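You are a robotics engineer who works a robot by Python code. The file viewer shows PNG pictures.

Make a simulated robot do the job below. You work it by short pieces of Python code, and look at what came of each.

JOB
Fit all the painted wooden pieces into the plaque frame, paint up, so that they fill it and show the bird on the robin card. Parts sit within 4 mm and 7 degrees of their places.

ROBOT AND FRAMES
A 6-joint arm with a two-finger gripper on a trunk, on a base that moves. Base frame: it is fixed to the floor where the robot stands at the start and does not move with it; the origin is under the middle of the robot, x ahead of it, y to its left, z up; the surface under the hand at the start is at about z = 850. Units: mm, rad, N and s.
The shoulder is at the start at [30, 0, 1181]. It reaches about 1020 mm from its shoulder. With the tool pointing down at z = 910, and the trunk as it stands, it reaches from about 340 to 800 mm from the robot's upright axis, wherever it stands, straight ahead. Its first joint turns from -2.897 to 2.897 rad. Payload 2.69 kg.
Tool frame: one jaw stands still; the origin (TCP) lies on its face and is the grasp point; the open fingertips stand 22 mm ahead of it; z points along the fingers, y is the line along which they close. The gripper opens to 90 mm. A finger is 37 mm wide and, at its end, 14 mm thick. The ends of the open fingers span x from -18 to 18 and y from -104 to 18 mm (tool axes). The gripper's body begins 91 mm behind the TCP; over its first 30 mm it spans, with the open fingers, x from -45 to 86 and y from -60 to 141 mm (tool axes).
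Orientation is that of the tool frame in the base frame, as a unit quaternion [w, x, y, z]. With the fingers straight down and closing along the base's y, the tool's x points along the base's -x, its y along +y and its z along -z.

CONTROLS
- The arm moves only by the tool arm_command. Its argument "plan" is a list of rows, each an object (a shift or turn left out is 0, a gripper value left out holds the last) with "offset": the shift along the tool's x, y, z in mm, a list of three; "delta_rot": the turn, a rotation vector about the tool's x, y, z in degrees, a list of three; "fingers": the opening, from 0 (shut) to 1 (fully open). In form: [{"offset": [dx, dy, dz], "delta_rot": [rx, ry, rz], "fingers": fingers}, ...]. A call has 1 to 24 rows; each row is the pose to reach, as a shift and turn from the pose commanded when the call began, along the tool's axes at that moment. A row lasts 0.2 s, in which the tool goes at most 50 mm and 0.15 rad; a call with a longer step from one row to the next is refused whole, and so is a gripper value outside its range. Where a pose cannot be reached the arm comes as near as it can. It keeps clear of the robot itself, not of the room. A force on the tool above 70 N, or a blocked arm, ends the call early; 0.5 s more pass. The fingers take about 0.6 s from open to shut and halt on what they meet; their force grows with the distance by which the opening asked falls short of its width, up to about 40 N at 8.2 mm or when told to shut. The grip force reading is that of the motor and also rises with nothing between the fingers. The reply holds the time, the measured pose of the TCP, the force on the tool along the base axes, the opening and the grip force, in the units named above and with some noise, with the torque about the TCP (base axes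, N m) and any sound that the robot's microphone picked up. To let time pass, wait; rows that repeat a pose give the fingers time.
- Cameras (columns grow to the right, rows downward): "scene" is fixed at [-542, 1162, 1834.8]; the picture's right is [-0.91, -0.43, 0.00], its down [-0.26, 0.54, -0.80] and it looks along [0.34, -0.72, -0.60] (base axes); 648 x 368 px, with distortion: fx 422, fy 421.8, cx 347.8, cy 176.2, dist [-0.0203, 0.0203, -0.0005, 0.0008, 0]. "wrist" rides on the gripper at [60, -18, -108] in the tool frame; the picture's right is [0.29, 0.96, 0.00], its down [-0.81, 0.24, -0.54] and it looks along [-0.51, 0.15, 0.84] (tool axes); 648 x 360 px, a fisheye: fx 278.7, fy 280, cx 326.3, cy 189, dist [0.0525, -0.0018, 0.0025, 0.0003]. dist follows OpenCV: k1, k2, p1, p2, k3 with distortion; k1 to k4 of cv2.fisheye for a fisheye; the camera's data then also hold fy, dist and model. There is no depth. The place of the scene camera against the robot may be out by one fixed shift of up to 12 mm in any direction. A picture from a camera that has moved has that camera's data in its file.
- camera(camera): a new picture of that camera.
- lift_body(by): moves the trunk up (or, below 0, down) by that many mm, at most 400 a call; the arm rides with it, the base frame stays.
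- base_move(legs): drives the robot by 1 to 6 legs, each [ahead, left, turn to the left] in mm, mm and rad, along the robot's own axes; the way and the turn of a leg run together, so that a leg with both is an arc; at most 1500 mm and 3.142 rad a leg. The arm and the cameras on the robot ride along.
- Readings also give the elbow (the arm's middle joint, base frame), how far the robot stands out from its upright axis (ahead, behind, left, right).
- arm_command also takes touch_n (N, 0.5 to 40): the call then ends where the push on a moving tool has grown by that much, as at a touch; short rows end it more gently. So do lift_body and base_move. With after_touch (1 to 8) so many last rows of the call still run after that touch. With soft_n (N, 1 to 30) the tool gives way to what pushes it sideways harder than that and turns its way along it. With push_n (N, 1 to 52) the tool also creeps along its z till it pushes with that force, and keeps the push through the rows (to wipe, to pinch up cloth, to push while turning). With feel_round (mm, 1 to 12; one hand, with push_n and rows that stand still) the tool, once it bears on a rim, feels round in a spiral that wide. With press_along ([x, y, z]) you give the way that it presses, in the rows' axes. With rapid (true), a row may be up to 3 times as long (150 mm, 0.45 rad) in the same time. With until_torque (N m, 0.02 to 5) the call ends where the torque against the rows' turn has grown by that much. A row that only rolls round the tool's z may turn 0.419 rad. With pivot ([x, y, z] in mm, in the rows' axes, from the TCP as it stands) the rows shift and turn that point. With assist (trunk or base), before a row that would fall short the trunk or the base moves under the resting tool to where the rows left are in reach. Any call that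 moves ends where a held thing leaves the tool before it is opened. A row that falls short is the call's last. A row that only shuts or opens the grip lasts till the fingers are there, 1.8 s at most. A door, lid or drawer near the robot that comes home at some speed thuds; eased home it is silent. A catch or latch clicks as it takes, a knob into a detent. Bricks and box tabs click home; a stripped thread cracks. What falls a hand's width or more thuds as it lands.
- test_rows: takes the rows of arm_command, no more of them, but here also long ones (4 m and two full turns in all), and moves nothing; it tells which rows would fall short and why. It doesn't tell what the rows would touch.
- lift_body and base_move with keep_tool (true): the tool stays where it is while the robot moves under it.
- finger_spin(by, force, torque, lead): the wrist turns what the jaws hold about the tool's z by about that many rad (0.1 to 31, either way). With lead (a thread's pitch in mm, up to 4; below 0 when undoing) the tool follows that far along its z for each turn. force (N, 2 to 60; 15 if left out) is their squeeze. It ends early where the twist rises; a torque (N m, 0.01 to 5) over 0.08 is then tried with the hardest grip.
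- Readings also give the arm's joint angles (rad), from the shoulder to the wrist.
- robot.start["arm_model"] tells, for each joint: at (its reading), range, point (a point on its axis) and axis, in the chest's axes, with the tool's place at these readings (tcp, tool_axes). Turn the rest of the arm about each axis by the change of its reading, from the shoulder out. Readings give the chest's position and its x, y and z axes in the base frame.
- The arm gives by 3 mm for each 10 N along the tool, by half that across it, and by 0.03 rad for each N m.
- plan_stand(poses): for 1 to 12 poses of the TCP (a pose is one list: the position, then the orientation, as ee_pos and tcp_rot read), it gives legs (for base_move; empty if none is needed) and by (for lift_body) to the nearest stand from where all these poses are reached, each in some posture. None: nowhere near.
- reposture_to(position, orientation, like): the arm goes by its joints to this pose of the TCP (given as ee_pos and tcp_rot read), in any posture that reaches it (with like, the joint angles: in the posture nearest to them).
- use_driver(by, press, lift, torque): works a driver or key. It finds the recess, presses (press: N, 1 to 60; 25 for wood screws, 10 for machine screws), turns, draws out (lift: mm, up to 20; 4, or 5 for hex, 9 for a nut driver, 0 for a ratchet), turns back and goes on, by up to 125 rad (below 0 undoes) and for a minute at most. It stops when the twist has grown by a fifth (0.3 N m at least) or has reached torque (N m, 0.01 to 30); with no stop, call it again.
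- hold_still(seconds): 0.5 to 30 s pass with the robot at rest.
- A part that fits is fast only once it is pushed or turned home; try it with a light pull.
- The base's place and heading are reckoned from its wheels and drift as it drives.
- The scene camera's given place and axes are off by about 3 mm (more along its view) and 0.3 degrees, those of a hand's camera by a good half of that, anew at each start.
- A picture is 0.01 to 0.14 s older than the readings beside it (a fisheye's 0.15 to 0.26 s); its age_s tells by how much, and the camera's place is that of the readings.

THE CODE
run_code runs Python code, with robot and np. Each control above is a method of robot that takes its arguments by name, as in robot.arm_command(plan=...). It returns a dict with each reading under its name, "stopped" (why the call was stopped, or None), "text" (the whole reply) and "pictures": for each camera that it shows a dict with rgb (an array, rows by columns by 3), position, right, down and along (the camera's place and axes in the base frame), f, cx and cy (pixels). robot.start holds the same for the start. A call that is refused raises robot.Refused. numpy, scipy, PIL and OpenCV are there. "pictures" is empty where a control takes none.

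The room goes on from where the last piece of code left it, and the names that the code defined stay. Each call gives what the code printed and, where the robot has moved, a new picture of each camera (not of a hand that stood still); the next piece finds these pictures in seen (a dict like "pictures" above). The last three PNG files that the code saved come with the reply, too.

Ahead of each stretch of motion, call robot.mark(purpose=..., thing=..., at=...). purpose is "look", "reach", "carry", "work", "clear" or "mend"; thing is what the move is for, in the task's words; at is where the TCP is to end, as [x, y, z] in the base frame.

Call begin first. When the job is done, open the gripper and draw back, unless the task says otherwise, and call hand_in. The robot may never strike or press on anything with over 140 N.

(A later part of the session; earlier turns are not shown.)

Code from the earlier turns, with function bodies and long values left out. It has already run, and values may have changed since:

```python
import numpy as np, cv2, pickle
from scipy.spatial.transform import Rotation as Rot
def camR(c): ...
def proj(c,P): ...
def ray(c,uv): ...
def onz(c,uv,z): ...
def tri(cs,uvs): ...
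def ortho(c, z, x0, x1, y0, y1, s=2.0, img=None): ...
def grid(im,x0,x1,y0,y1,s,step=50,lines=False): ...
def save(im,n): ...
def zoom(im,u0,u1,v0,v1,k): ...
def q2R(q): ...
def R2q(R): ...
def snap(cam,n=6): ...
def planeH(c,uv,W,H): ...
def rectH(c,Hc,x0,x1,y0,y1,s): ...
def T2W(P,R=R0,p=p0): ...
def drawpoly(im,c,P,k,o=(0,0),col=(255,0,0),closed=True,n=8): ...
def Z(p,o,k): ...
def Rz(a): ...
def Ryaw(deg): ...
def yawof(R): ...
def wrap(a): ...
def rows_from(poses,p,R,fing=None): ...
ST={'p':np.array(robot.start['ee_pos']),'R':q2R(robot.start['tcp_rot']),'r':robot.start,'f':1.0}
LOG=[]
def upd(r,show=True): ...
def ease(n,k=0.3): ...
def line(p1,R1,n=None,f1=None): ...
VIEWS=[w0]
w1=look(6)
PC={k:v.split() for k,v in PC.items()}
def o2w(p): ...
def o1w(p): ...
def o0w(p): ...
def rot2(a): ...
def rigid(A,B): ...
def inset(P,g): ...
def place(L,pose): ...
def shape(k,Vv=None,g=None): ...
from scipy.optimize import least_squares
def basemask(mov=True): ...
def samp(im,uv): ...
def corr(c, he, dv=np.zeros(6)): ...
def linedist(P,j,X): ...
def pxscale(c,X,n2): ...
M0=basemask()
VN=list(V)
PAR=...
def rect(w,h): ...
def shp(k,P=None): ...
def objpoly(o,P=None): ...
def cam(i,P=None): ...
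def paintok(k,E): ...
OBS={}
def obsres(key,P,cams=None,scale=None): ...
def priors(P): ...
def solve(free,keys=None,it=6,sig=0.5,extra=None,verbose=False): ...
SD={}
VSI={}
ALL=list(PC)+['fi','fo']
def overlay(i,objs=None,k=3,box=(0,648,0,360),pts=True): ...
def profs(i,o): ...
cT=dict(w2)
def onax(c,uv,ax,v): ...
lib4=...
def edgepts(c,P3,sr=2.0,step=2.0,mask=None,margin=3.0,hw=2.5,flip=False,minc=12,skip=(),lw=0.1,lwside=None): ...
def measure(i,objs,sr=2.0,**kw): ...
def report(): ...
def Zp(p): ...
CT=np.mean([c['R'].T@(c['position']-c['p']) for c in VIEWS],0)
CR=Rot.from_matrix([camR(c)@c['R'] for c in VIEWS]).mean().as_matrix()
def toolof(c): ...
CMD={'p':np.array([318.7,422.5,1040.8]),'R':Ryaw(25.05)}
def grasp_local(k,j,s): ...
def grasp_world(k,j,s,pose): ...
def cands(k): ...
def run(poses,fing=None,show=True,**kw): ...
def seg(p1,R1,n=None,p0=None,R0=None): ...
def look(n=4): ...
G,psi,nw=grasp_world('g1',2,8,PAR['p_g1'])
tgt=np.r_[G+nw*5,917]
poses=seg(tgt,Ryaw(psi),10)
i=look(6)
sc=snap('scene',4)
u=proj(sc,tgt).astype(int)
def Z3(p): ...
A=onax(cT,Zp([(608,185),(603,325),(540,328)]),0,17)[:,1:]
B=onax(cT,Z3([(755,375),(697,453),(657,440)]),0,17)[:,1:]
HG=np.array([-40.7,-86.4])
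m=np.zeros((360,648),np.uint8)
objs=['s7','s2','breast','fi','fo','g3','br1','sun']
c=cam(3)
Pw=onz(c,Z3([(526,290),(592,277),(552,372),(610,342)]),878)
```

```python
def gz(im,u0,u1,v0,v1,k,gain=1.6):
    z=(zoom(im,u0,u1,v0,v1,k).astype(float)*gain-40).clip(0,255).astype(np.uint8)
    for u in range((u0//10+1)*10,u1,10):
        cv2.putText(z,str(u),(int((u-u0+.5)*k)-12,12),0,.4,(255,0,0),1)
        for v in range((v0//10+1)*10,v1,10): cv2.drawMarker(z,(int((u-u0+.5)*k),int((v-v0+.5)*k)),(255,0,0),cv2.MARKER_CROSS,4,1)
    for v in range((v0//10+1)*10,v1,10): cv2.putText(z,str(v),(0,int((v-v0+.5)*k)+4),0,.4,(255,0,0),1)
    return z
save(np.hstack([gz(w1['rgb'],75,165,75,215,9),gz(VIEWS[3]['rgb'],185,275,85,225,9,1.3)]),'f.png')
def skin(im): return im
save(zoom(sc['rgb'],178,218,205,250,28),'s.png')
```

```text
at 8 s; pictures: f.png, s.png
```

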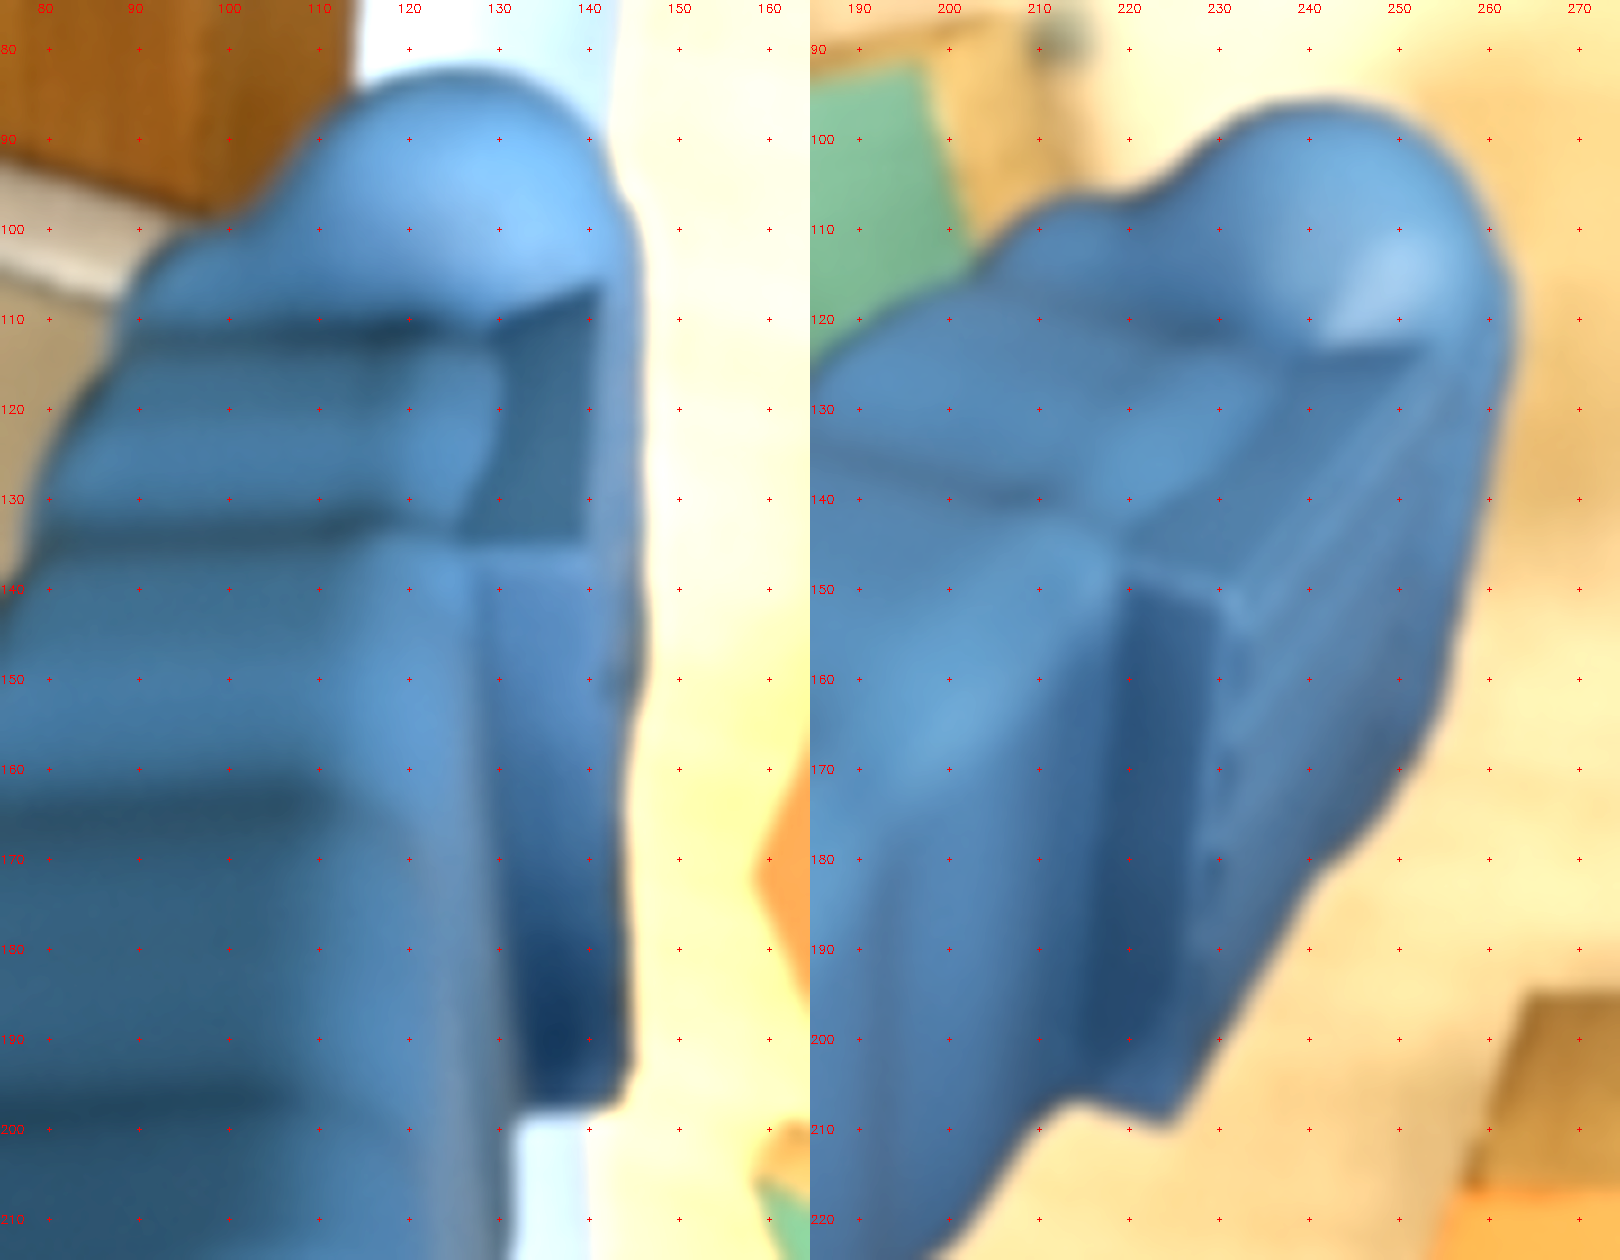

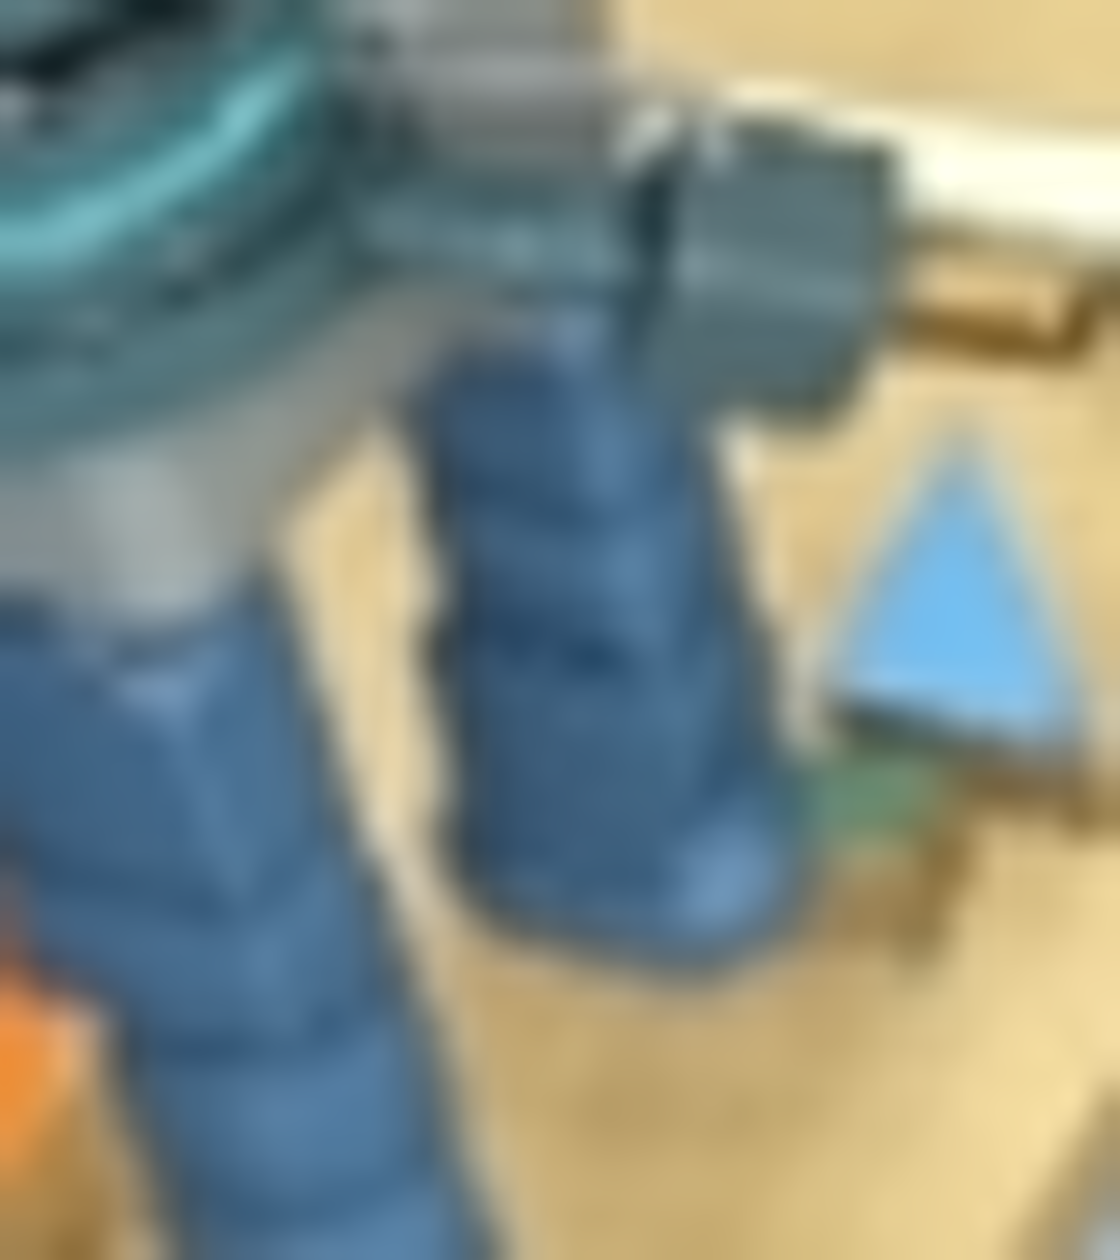

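```python
cT['position']=np.array([58.6,-19.0,-109.3])
def rotH(P,h,a):
    P=np.array(P,float); q=P[...,1:]-h; c,s=np.cos(a),np.sin(a)
    P[...,1]=h[0]+q[...,0]*c+q[...,1]*s; P[...,2]=h[1]-q[...,0]*s+q[...,1]*c; return P
ko=np.array([(110,88.8),(115,85),(120,82.8),(126,82),(132,83),(138,86.5),(142.5,92.5),(146,102)])
km=np.array([(228,100.8),(234,96.8),(241,95.5),(248,96.6),(254,100),(259,106),(262.5,114),(263.5,122)])
def fres(x):
    a,xd,xp=x[:3]; h=onax(cT,np.array([123.3,269.3]),0,xd)[1:]
    P=np.array([[xp,*x[3:5]],[xp,*x[5:7]],[-xp,*x[5:7]],[xp,*x[7:9]],[-xp,*x[7:9]]]); K=x[9:12]; rad=x[12]
    r=[(proj(cT,P)-[(253,122.3),(231.5,150),(225,210.5),(219,146.5),(214,207)]).ravel(),(proj(cT,rotH(P,h,-a))-[(141.5,106),(141,135.5),(145,197),(125.5,135),(132,198.5)]).ravel()]
    for pts,KK in((km,K),(ko,rotH(K,h,-a))):
        rr=ray(cT,pts); d=KK-cT['position']; r.append((np.linalg.norm(d-rr*(rr@d)[:,None],axis=1)-rad)*2)
    return np.concatenate(r)
s=least_squares(fres,[.56,22,15,-37,-5,-37,-30,-42,-30,10,-45,18,9]); x=s.x
print(x,np.degrees(x[0]),onax(cT,np.array([123.3,269.3]),0,x[1]),s.fun)
print('sd',np.sqrt(np.diag(np.linalg.inv(s.jac.T@s.jac)))*0.7)
h=onax(cT,np.array([123.3,269.3]),0,x[1])[1:]
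for a in (-x[0],-.2,-.1,0,.1,.2,.3): print(round(a,2),rotH(x[9:12],h,a))
```

```text
[  0.6   11.57  13.28 -38.1    2.94 -38.83 -25.52 -43.82 -25.07  10.84 -45.48  11.22  10.01] 34.657982231571026 [ 11.57 -46.22 -79.91] [ 0.4   0.42  0.63  0.04 -0.09 -0.14 -0.2  -0.48 -0.75 -0.49 -0.49 -0.11 -0.23 -0.24 -0.26  0.65  0.89  0.5   0.19 -0.09 -0.12  0.39  0.37  0.26 -0.08 -0.57
 -0.22  0.84 -0.45 -0.29 -0.02  0.18  0.32  0.13 -0.48 -0.24]
sd [0.01 0.98 0.1  0.27 0.66 0.15 0.26 0.16 0.25 0.96 0.49 2.42 0.35]
-0.6 [ 10.84 -97.44  -4.52]
-0.2 [ 10.84 -63.6    9.55]
-0.1 [ 10.84 -54.58  10.84]
0 [ 10.84 -45.48  11.22]
0.1 [ 10.84 -36.39  10.69]
0.2 [ 10.84 -27.39   9.26]
0.3 [ 10.84 -18.58   6.93]
at 8 s; pictures: none, as the robot has not moved
```

```python
# moving finger model (at the reading 36.1), for masks
HG=np.array([-46.2,-79.9]); cT['position']=np.array([58.6,-19.0,-109.3])
def jawang(w): return np.interp(w,[0,36.1,89.8],[0.40,0,-0.605])
def sph(c,r):
    return np.array([c+r*np.array([np.cos(a)*np.cos(b),np.sin(a)*np.cos(b),np.sin(b)]) for a in np.linspace(0,6.28,16,endpoint=False) for b in np.linspace(-1.57,1.57,9)])
def box(x,y,z): return np.array([(a,b,c) for a in x for b in y for c in z],float)
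MOVPARTS=[np.vstack([sph(np.array([11,-45.5,11.2]),10.3),sph(np.array([-11,-45.5,11.2]),10.3)]),box((-14,14),(-44,-37.5),(-26,8)),box((-15,15),(-58,-43),(-20,5)),box((-15,15),(-61,-43),(-50,-15)),box((-15,15),(-63,-42),(-84,-45))]
HINGEP=np.array([(230,830),(260,765),(320,722),(400,705),(470,725),(515,780),(535,935)])/3.
def maskfor(w,dil=2):
    m=basemask(False); cv2.fillPoly(m,[np.round(HINGEP).astype(np.int32)],1); mm=np.zeros_like(m)
    for P in MOVPARTS:
        Q=rotH(P,HG,jawang(w))
        if len(Q)==8: Q=np.concatenate([np.linspace(a,b,5) for a in Q for b in Q])
        cv2.fillConvexPoly(mm,cv2.convexHull(np.round(proj(cT,Q)).astype(np.int32)),1)
    return m|cv2.dilate(mm,np.ones((2*dil+1,2*dil+1),np.uint8))
def showmask(i,m):
    im=VIEWS[i]['rgb'].copy(); im[(cv2.dilate(m,np.ones((3,3),np.uint8))-m)>0]=(255,0,0); return im
save(zoom(np.vstack([showmask(2,maskfor(89.8)),showmask(3,maskfor(36.1))]),0,648,0,720,2),'m.png')
# the green piece's new place is a new instance
a0=np.array([268.8,478.8]); th=np.radians(31)
PAR['p_g1@0']=PAR['p_g1'].copy()
for i in range(3): OBS[(i,'g1@0')]=OBS.pop((i,'g1'))
PAR['p_g1']=np.r_[a0-rot2(th)@shp('g1')[0],th,878.2]
VS=np.array([.7,.7,.7,.002,.002,.002]); VSI={}
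LOW=[k for k in PC if k[0] in'gs']
def samez(P):
    z=np.array([P[f][3] for f in P if f[:2]=='p_' and f[2:].split('@')[0] in LOW and f[2:] not in PLACED])
    return np.r_[(z-z.mean())*4,(P['p_br1'][3]-P['p_br2'][3])*2 if not({'br1','br2'}&set(PLACED)) else 0]
PLACED=[]
objs=['g1','s7','s2','breast','fi','fo','g3','br1','sun']
for sr in(5,3,1.5):
    measure(3,objs,sr); print(solve(list(PAR),it=3,sig=max(.3,sr/5),extra=samez))
report()
for i in range(4): print(i,PAR['v%d'%i][:3]@camR(VIEWS[i]),np.degrees(PAR['v%d'%i][3:]@camR(VIEWS[i])))
print(PAR['p_g1'])
c=cam(3); im=overlay(3,objs,pts=False)
for o in('s7','breast','g1','fo','br1','g3'):
    Q=objpoly(o).copy(); Q[:,2]=862; drawpoly(im,c,Q,3,col=(0,0,255))
Q=objpoly('fi').copy(); Q[:,2]=866; drawpoly(im,c,Q,3,col=(0,0,255))
save(cv2.resize(im[150:900,0:1000],None,fx=1.8,fy=1.8,interpolation=cv2.INTER_CUBIC),'w.png')
```

```text
(np.float64(0.2465370477619669), 2681)
(np.float64(0.23315152544084888), 2681)
(np.float64(0.23227585536901865), 2681)
he [-0.41 -2.55 -1.56] [ 0.04 -0.05 -0.08] [ 0.05 -0.26  0.08] [1.49 1.6  1.8 ]
g [0.05] [0.05]
WH [189.4  149.66] [0.48 0.65]
fr [394.83 303.34  -1.32 877.38] [1.56 1.54 0.   1.98]
fd [189.88 152.13 221.16 182.85] [0.32 0.27 0.4  0.37]
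{'g1': np.float64(879.4), 'g2': np.float64(879.3), 'g3': np.float64(879.3), 'br1': np.float64(881.3), 'br2': np.float64(881.4), 'g4': np.float64(879.2), 'g5': np.float64(879.4), 'belly': np.float64(886.5), 'breast': np.float64(889.4), 'wing': np.float64(891.3), 'tail': np.float64(883.9), 'head': np.float64(887.1), 'beak': np.float64(885.6), 's1': np.float64(879.4), 's2': np.float64(879.2), 's3': np.float64(879.4), 's4': np.float64(879.4), 's5': np.float64(879.4), 's6': np.float64(879.3), 's7': np.float64(879.3), 'sun': np.float64(879.7)}
0 [0.01 0.43 0.57] [0.01 0.03 0.05]
1 [-0.58  0.4  -0.17] [-0.02  0.07  0.11]
2 [ 1.11 -0.95 -0.19] [-0.12 -0.04 -0.3 ]
3 [-0.54  0.12 -0.2 ] [ 0.1  -0.11  0.15]
[286.25 493.42   0.5  879.41]
at 8 s; pictures: m.png, w.png
```

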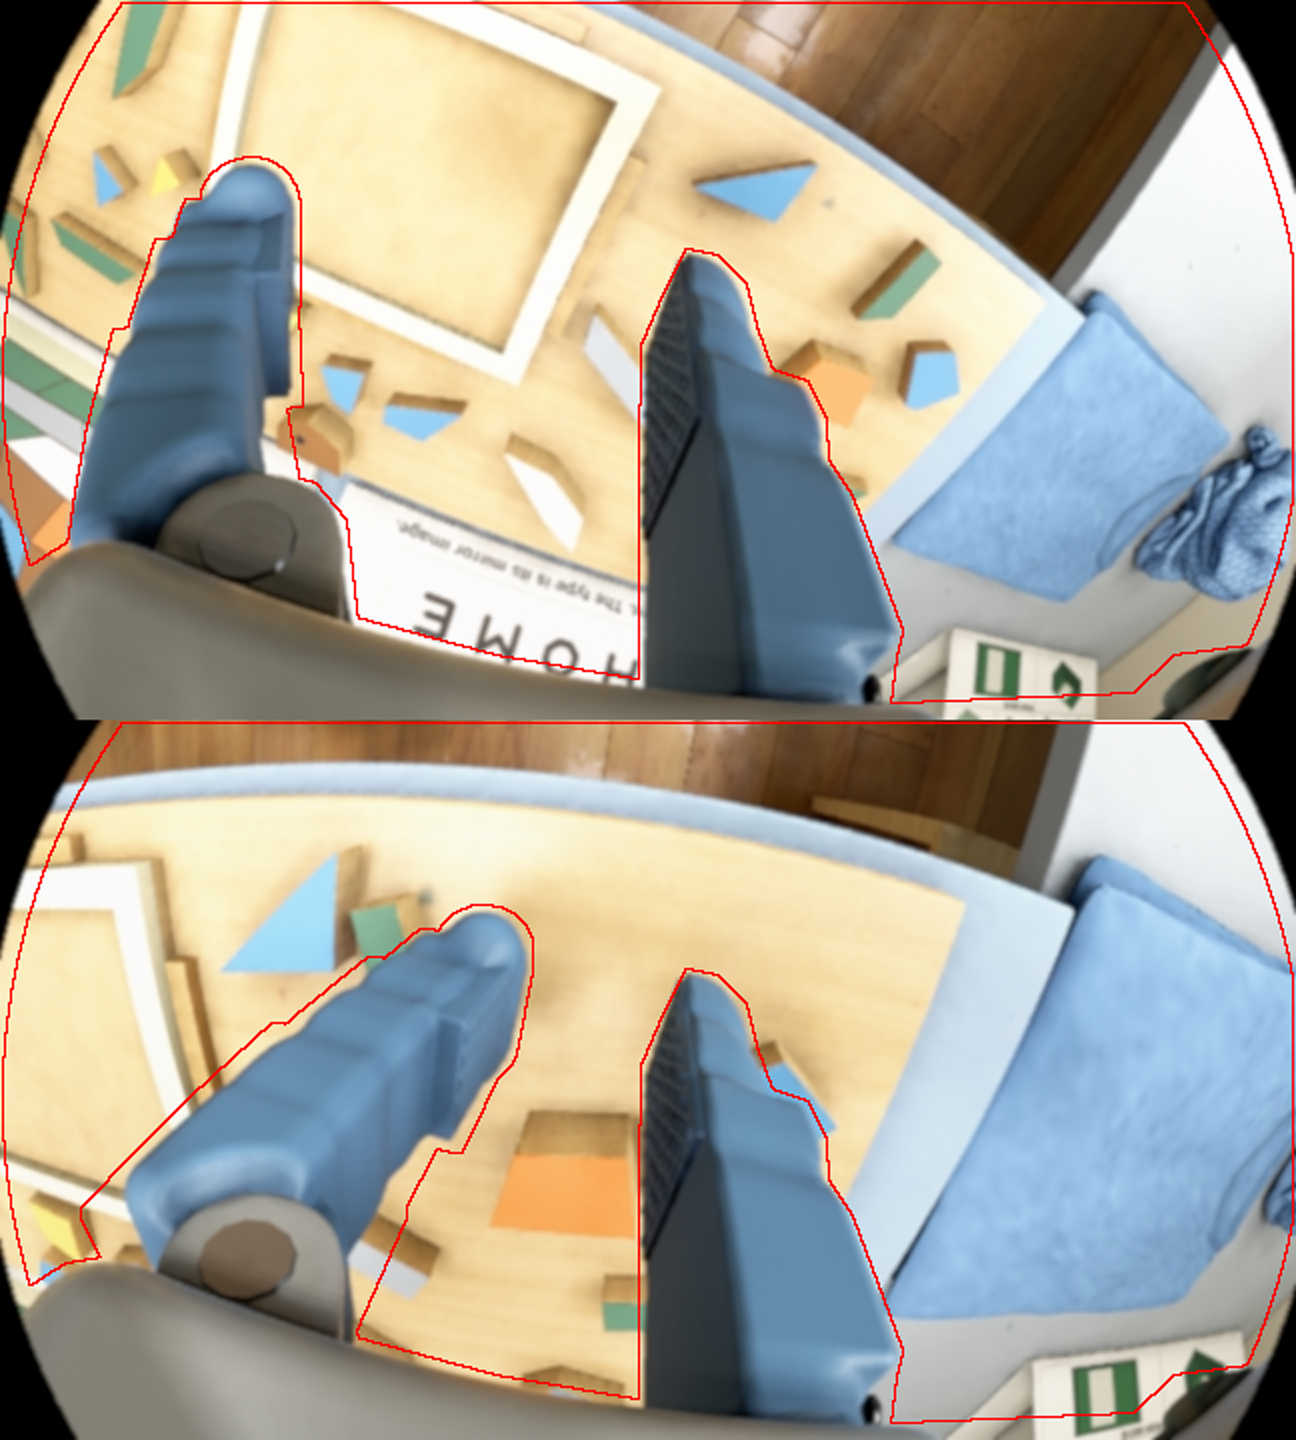

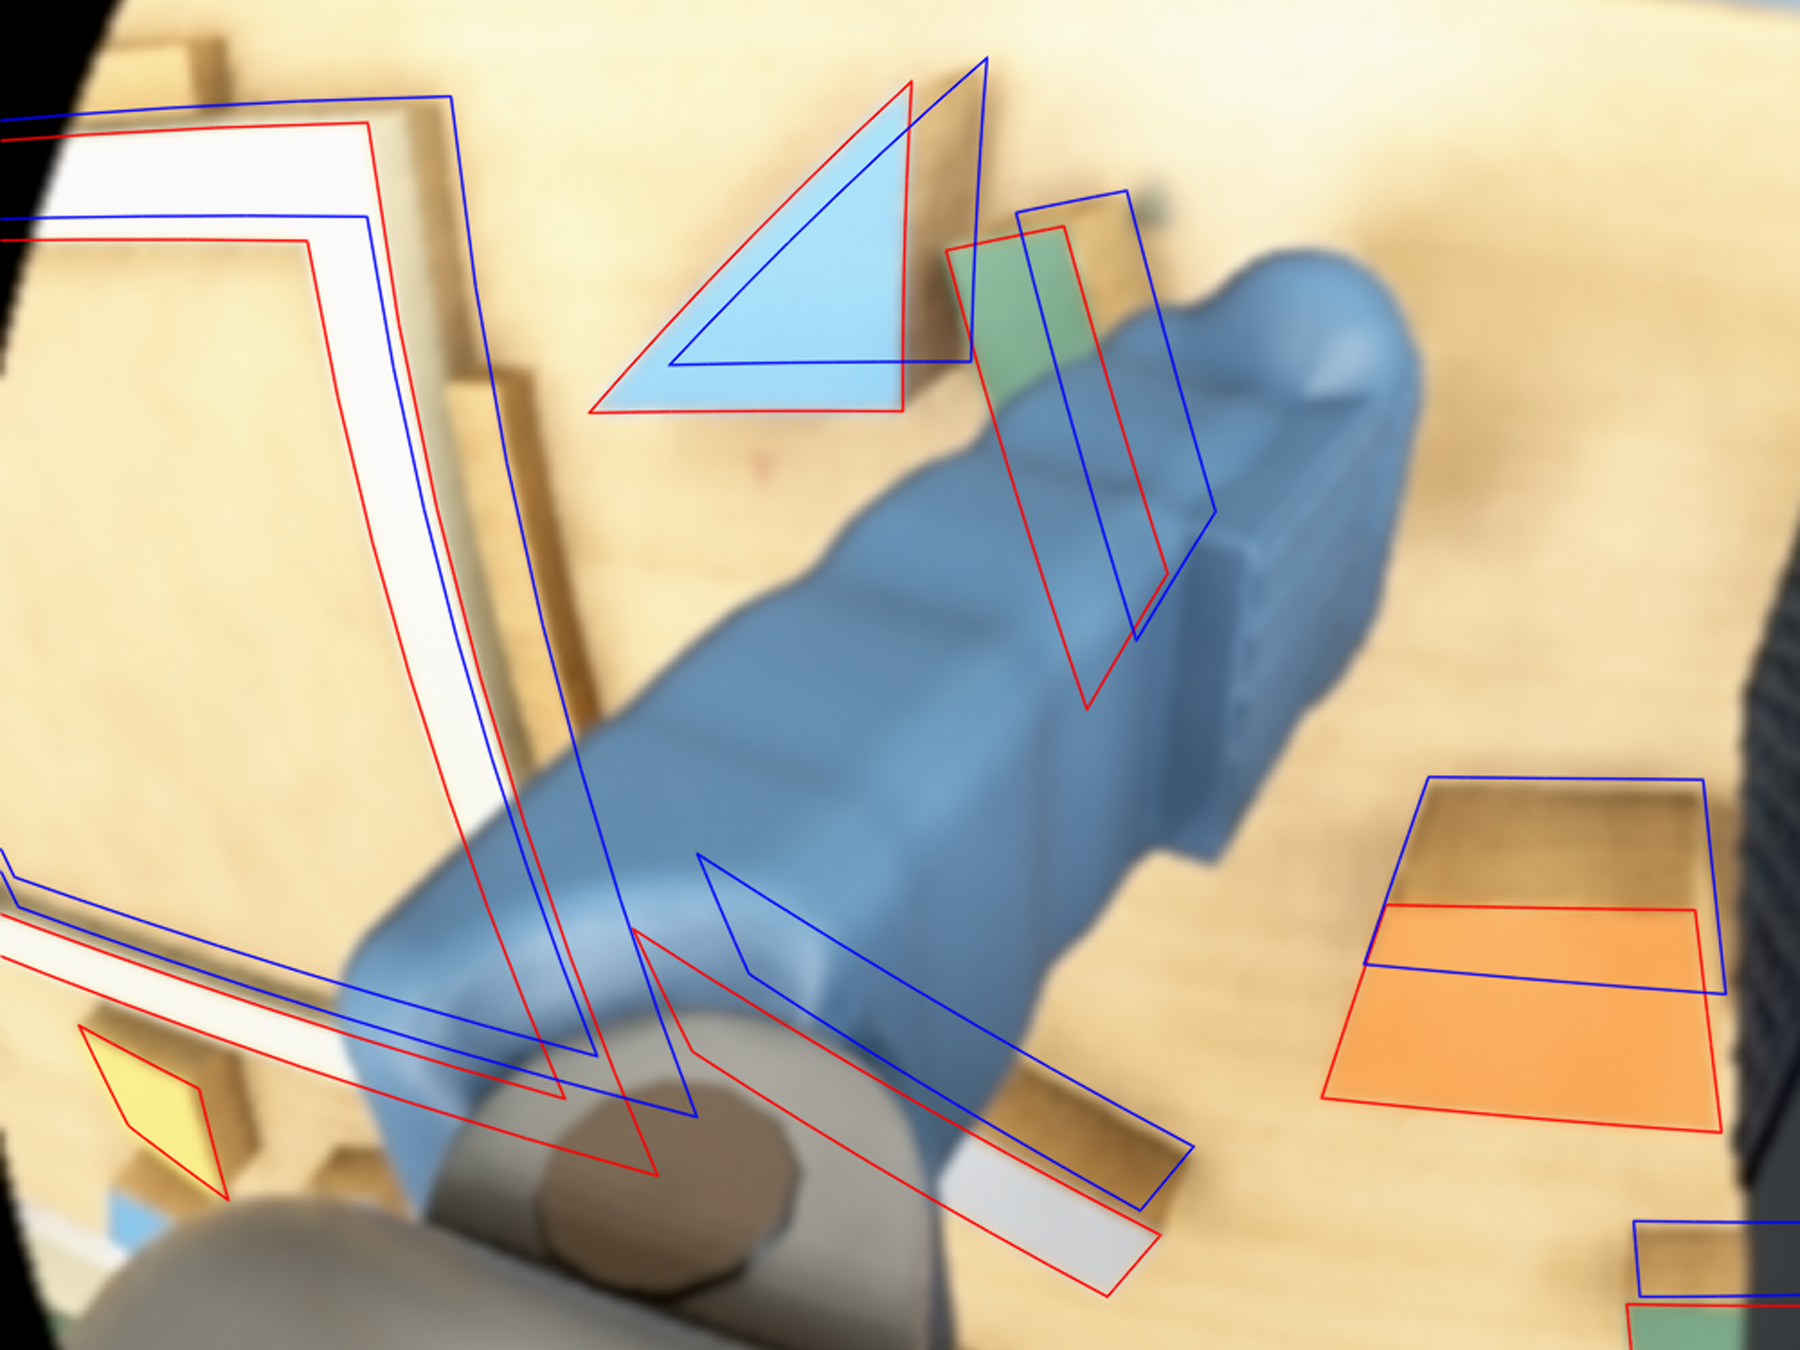

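```python
def truetool(i): return toolof(corr(VIEWS[i],np.zeros(6),PAR['v%d'%i]))
def tocmd(i,p,R):
    # command that should bring the true tool to (p,R), given the offset seen in view i
    pt,Rt=truetool(i); pc,Rc=VIEWS[i]['cmd']
    return np.asarray(p)+(pc-pt),Rc@Rt.T@R
MOVPARTS[4]=box((-14,14),(-62,-46),(-72,-45))
_look=look
def look(n=4):
    i=_look(n); VIEWS[i]['mask']=maskfor(VIEWS[i]['w']); return i
G,psi,nw=grasp_world('g1',2,-1,PAR['p_g1']); print(G,psi)
tgt=np.r_[G+nw*3,916]
robot.mark(purpose='reach',thing='green bottom-left piece',at=tgt.tolist())
poses=seg(tgt,Ryaw(psi),7)
r=run(poses,list(ST['f']+(0.24-ST['f'])*ease(7)))
i=look(6)
def near(i,rad=260,excl=()):
    c=VIEWS[i]; return [k for k in PC if k not in excl and np.linalg.norm(PAR['p_'+k][:2]-c['p'][:2])<rad]+['fi','fo']
for sr in(5,3,1.5):
    measure(i,near(i),sr); print(solve(['v%d'%i,'p_g1'],[k for k in OBS if k[0]==i or k[1]=='g1'],it=3,sig=max(.3,sr/5),extra=samez))
print(solve(list(PAR),it=2,sig=.3,extra=samez)); report()
def showv():
    for j in range(max(0,len(VIEWS)-6),len(VIEWS)): print(j,PAR['v%d'%j][:3]@camR(VIEWS[j]),np.degrees(PAR['v%d'%j][3:]@camR(VIEWS[j])))
showv(); print(PAR['p_g1'])
pt,Rt=truetool(i); print('g1 in tool',(objpoly('g1')-pt)@Rt,'s7',(objpoly('s7')-pt)@Rt)
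save(overlay(i),'w.png')
```

```text
[297.95 508.86] 30.766068105811826
t 10.4 p [295.6, 511.6, 916.4] yaw 30.85 tilt [-0.39  0.13] F [0.8, 0.7, 0.1] w 21.9 ff 0.0 q7 0.545 stop None []
 view 4 tool [294.95 512.04 916.19] yaw 30.81 tilt [-0.4   0.08] | -cmd [-1.47  0.6   0.19] [0.08 0.4  0.04] | read-cam [ 0.65 -0.44  0.21]
(np.float64(0.25131362833162013), 487)
(np.float64(0.2464283301014881), 488)
(np.float64(0.23404012974284222), 488)
(np.float64(0.22578072913024497), 3140)
he [ 0.05 -2.59 -1.59] [ 0.03 -0.04 -0.08] [ 0.08 -0.19 -0.01] [1.33 1.51 1.76]
g [0.05] [0.05]
WH [189.43 149.79] [0.47 0.64]
fr [394.81 303.76  -1.32 877.52] [1.4  1.39 0.   1.96]
fd [189.82 152.09 220.92 182.94] [0.3  0.26 0.36 0.34]
{'g1': np.float64(879.6), 'g2': np.float64(879.5), 'g3': np.float64(879.4), 'br1': np.float64(881.5), 'br2': np.float64(881.6), 'g4': np.float64(879.3), 'g5': np.float64(879.5), 'belly': np.float64(886.6), 'breast': np.float64(889.2), 'wing': np.float64(891.5), 'tail': np.float64(884.1), 'head': np.float64(887.3), 'beak': np.float64(885.7), 's1': np.float64(879.5), 's2': np.float64(879.4), 's3': np.float64(879.6), 's4': np.float64(879.5), 's5': np.float64(879.5), 's6': np.float64(879.5), 's7': np.float64(879.4), 'sun': np.float64(879.9)}
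0 [-0.1   0.46  0.62] [0.02 0.05 0.03]
1 [-0.5   0.48 -0.11] [-0.02  0.08  0.09]
2 [ 1.31 -0.85 -0.11] [-0.14 -0.04 -0.33]
3 [-0.39  0.13 -0.31] [ 0.08 -0.16  0.1 ]
4 [-0.32 -0.22 -0.09] [0.04 0.04 0.13]
[286.37 493.7    0.49 879.65]
g1 in tool [[ 39.95 -18.56  36.57]
 [-15.66 -21.16  36.25]
 [ -1.57  -4.57  36.42]
 [ 39.27  -4.02  36.64]] s7 [[ 57.9  -17.07  36.89]
 [ 33.05 -76.04  36.42]
 [ 23.68 -30.55  36.63]]
at 10 s; pictures: scene, wrist, w.png
```

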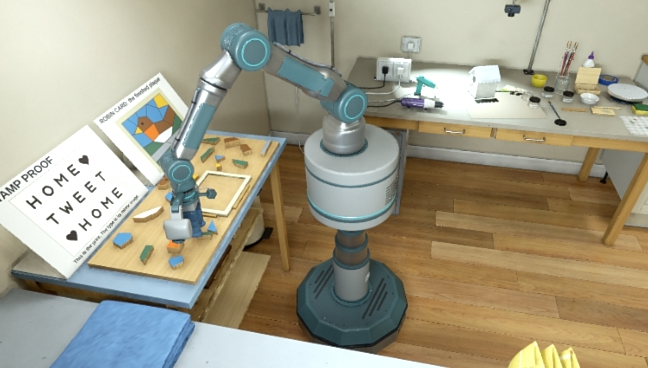

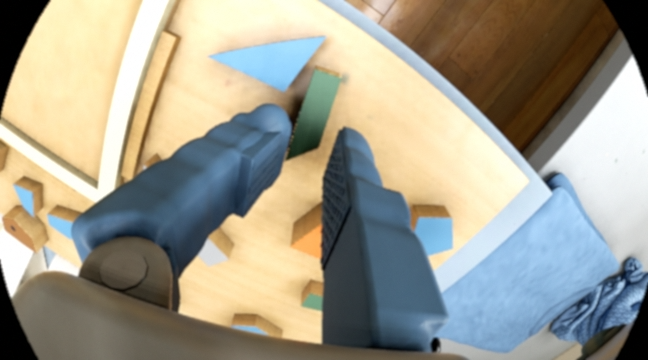

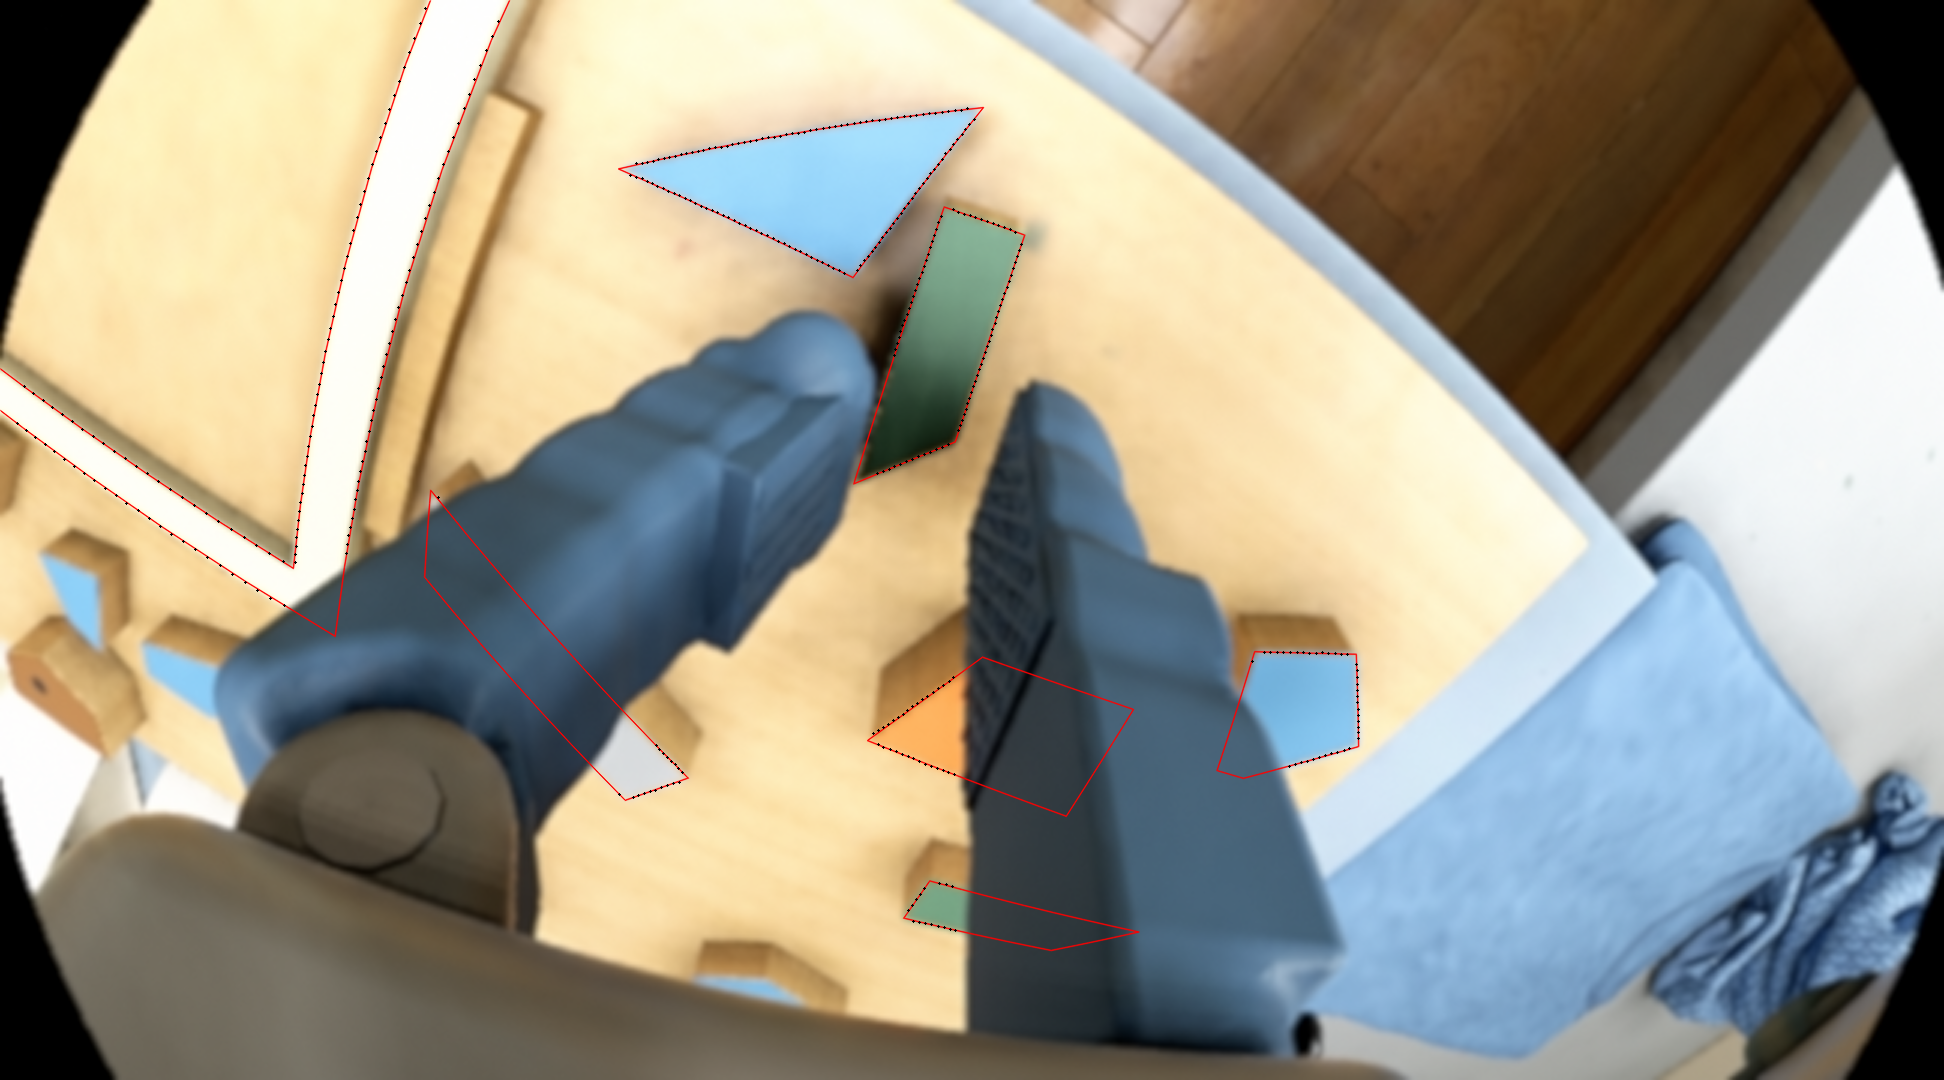

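```python
G,psi,nw=grasp_world('g1',2,-1,PAR['p_g1'])
pc,Rc=tocmd(4,np.r_[G+nw*2.2,900],Ryaw(psi-1))
print(pc,yawof(Rc),CMD['p'])
dz=pc[2]-900
zs=[912,907,902,897,893,891,890,889,888,887,886,885,884,883,882]
poses=[]
for n_,z in enumerate(zs):
    a=min(1,(n_+1)/2); poses.append((np.r_[CMD['p'][:2]+(pc[:2]-CMD['p'][:2])*a,z+dz],Rc))
robot.mark(purpose='reach',thing='green bottom-left piece',at=[*pc[:2],888])
r=run(poses,[0.29]*len(poses),touch_n=3); print(r['text'])
i=look(4)
save(zoom(VIEWS[i]['rgb'],200,420,50,230,7),'w.png')
```

```text
[299.59 510.8  899.9 ] 28.998220873647792 [296.42 511.44 916.  ]
t 12.8 p [300.1, 509.2, 889.9] yaw 28.96 tilt [ 0.09 -0.33] F [0.2, -2.1, 2.8] w 25.9 ff 0.0 q7 0.595 stop stopped in row 9: the force on the tool changed by as much as was asked; the commanded pose now lies on the row's line, as far along as the tool got []
    t: 12.8
t: 12.8
ee_pos: [300.1, 509.2, 889.9]
tcp_rot: [0.0, -0.25, 0.968, -0.003]
contact_force: [0.2, -2.1, 2.8]
ft_torque: [0.02, 0.03, -0.01]
width: 25.9
finger_force: 0.0
joint angles: [-1.087, 0.853, 0.0, 1.693, -0.012, 0.597, 0.595]
elbow: [185.3, 293.0, 1417.1]
joints allow a turn about the tool's z of: [2.269, -3.491]
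trunk travel left (down, up): [-250.0, 290.0]
robot x, y, heading: [0.4, 0.3, 0.003]
stands out: [357.0, 270.0, 663.0, 270.0]
chest position: [1.8, 2.6, 1180.6]
chest axes: [[1.0, 0.0, -0.0019], [0.0, 1.0, -0.0026], [0.0019, 0.0026, 1.0]]
stopped in row 9: the force on the tool changed by as much as was asked; the commanded pose now lies on the row's line, as far along as the tool got
 view 5 tool [300.38 508.31 889.21] yaw 28.72 tilt [ 0.14 -0.39] | -cmd [ 0.79 -2.5   7.31] [-0.27  0.29 -0.28] | read-cam [-0.28  0.89  0.69]
at 13 s; pictures: scene, wrist, w.png
```

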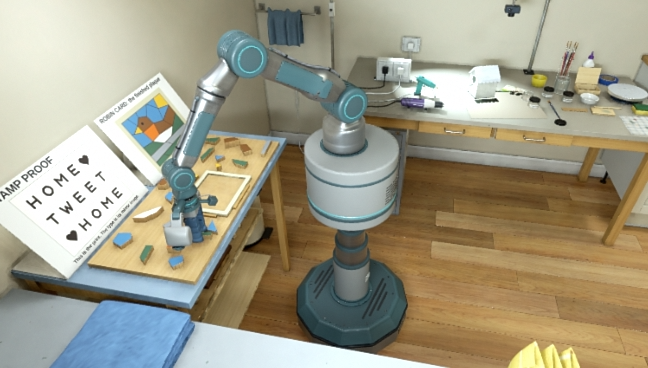

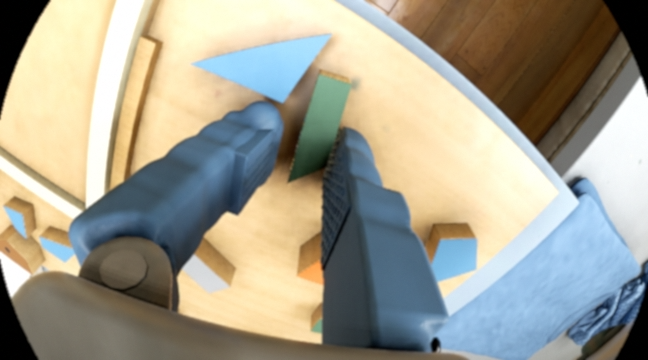

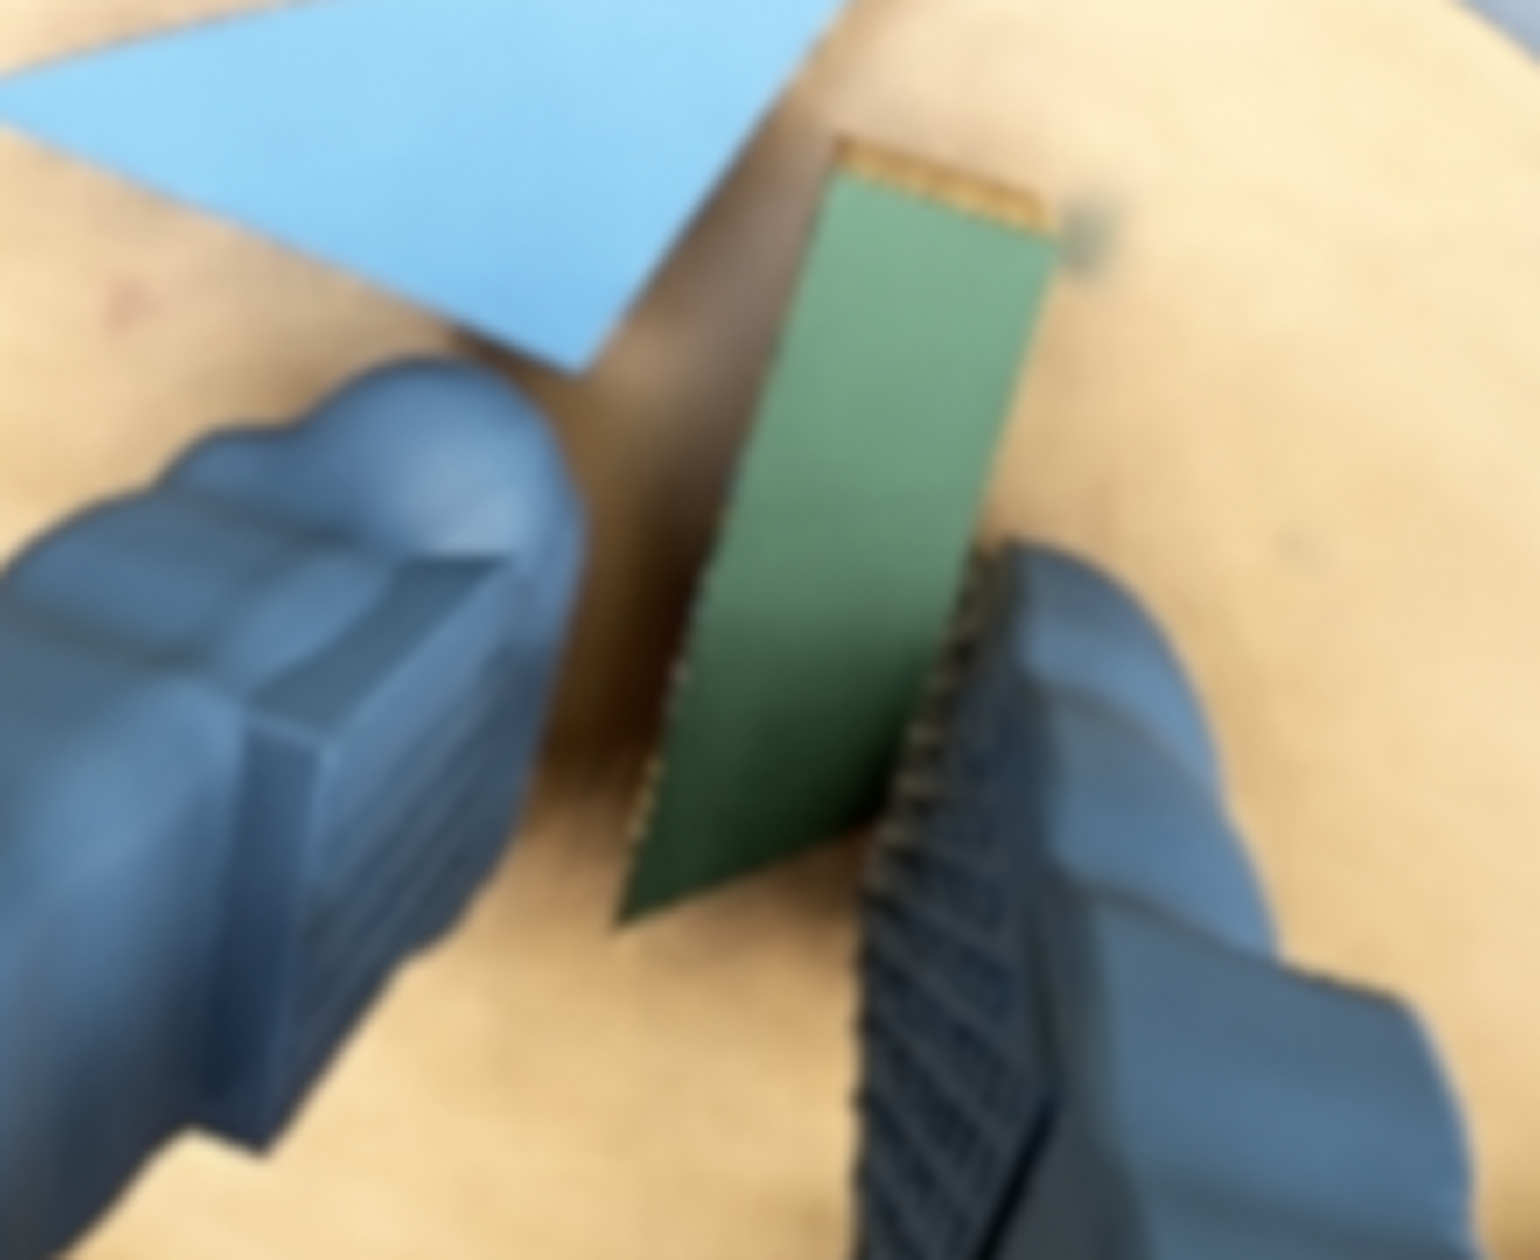

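```python
CMD['p'][2]=889.3
i=5
for sr in(4,2,1.5):
    measure(i,near(i,330),sr); print(solve(['v%d'%i],[k for k in OBS if k[0]==i],it=3,sig=max(.3,sr/5),extra=samez))
print(solve(list(PAR),it=2,sig=.3,extra=samez)); report(); showv()
pt,Rt=truetool(i); print(pt,yawof(Rt),np.degrees(Rt[:2,2]),'g1 in tool',(objpoly('g1')-pt)@Rt)
def sideh(i,o,j,zr=(860,876),frac=(.25,.75)):
    c=cam(i); Q=objpoly(o); a,b=Q[j],Q[(j+1)%len(Q)]; zs=np.arange(zr[0],zr[1],.25)
    X=(a+(b-a)*np.linspace(*frac,15)[:,None])[None].repeat(len(zs),0); X[...,2]=zs[:,None]
    u=proj(c,X); pr=samp(c['rgb'],u).mean(1); return zs,pr,np.linalg.norm(u[0,7]-u[4,7])
import matplotlib; matplotlib.use('Agg'); import matplotlib.pyplot as plt
fig,ax=plt.subplots(2,4,figsize=(18,10))
for a,(i_,o,j,fr_) in zip(ax.ravel(),[(3,'breast',0,(.25,.75)),(3,'s7',2,(.25,.75)),(4,'s2',2,(.3,.8)),(3,'g3',1,(.2,.8)),(3,'fo',3,(.85,.95)),(4,'fi',2,(.7,.95)),(5,'fi',2,(.7,.95)),(3,'br1',2,(.7,.95))]):
    zs,pr,s=sideh(i_,o,j,(856,884),fr_)
    for ch,col in enumerate('rgb'): a.plot(zs,pr[:,ch],col)
    a.set_title(f'{i_} {o} {j} {s:.2f}px/mm top {objpoly(o)[0,2]:.1f}'); a.grid()
plt.tight_layout(); plt.savefig('p.png',dpi=90); plt.close()
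save(overlay(5),'w.png')
```

```text
(np.float64(0.2228243625728559), 444)
(np.float64(0.23219606532499235), 587)
(np.float64(0.22409251591378007), 585)
(np.float64(0.22209143201546086), 3725)
he [ 0.21 -1.75 -1.19] [ 0.04 -0.04 -0.08] [ 0.12 -0.17 -0.09] [1.29 1.48 1.75]
g [0.07] [0.05]
WH [189.41 149.88] [0.46 0.62]
fr [395.66 304.04  -1.32 877.67] [1.36 1.34 0.   1.95]
fd [189.66 151.94 220.65 182.92] [0.29 0.25 0.34 0.33]
{'g1': np.float64(879.8), 'g2': np.float64(879.6), 'g3': np.float64(879.5), 'br1': np.float64(881.6), 'br2': np.float64(881.7), 'g4': np.float64(879.4), 'g5': np.float64(879.6), 'belly': np.float64(886.7), 'breast': np.float64(889.3), 'wing': np.float64(891.6), 'tail': np.float64(884.3), 'head': np.float64(887.4), 'beak': np.float64(885.9), 's1': np.float64(879.6), 's2': np.float64(879.4), 's3': np.float64(879.6), 's4': np.float64(879.7), 's5': np.float64(879.6), 's6': np.float64(879.6), 's7': np.float64(879.5), 'sun': np.float64(879.9)}
0 [-0.19  0.56  0.6 ] [0.01 0.06 0.02]
1 [-0.42  0.33 -0.15] [-0.03  0.08  0.07]
2 [ 1.66 -1.26 -0.23] [-0.15 -0.04 -0.36]
3 [-0.08 -0.11 -0.44] [ 0.06 -0.18  0.06]
4 [ 0.21 -0.68 -0.12] [0.01 0.04 0.08]
5 [-1.18  1.16  0.34] [0.07 0.02 0.15]
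[299.06 509.71 889.59] 28.86723004220386 [ 0.12 -0.32] g1 in tool [[ 41.36 -15.85   9.94]
 [-14.22 -16.41   9.89]
 [  0.26  -0.34   9.81]
 [ 41.21  -1.28   9.86]]
Traceback (most recent call last):
  File "code20", line 12, in <module>
    import matplotlib; matplotlib.use('Agg'); import matplotlib.pyplot as plt
    ^^^^^^^^^^^^^^^^^
ModuleNotFoundError: No module named 'matplotlib'
at 13 s; pictures: none, as the robot has not moved
```

```python
def plotc(x,Y,title,W=450,H=400):
    im=np.full((H,W,3),255,np.uint8); X=(x-x[0])/(x[-1]-x[0])*(W-20)+10
    for v in range(int(np.ceil(x[0]/2)*2),int(x[-1])+1,2):
        xx=int((v-x[0])/(x[-1]-x[0])*(W-20)+10); cv2.line(im,(xx,20),(xx,H-20),(220,220,220),1); cv2.putText(im,str(v%100),(xx-8,H-5),0,.4,(0,0,0),1)
    for ch,col in enumerate([(255,0,0),(0,160,0),(0,0,255)]): cv2.polylines(im,[np.c_[X,H-20-Y[:,ch]/255*(H-45)].astype(np.int32)],False,col,1,cv2.LINE_AA)
    cv2.putText(im,title,(5,14),0,.45,(0,0,0),1); return im
ims=[]
for (i_,o,j,fr_) in [(3,'breast',0,(.25,.75)),(3,'s7',2,(.25,.6)),(4,'s2',2,(.3,.8)),(3,'g3',1,(.2,.8)),(3,'fo',3,(.87,.97)),(4,'fi',2,(.7,.95)),(5,'fi',2,(.8,.97)),(3,'br1',2,(.7,.95)),(5,'s2',2,(.3,.8)),(5,'br1',0,(.05,.25)),(3,'g1',2,(.7,.95)),(3,'sun',1,(.2,.8))]:
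    zs,pr,s=sideh(i_,o,j,(856,884),fr_); ims.append(plotc(zs,pr,f'{i_} {o} {j} {s:.2f}px/mm top {objpoly(o)[0,2]:.1f}'))
save(np.vstack([np.hstack(ims[a:a+4]) for a in(0,4,8)]),'p.png')
save(overlay(5),'w.png')
```

```text
at 13 s; pictures: p.png, w.png
```

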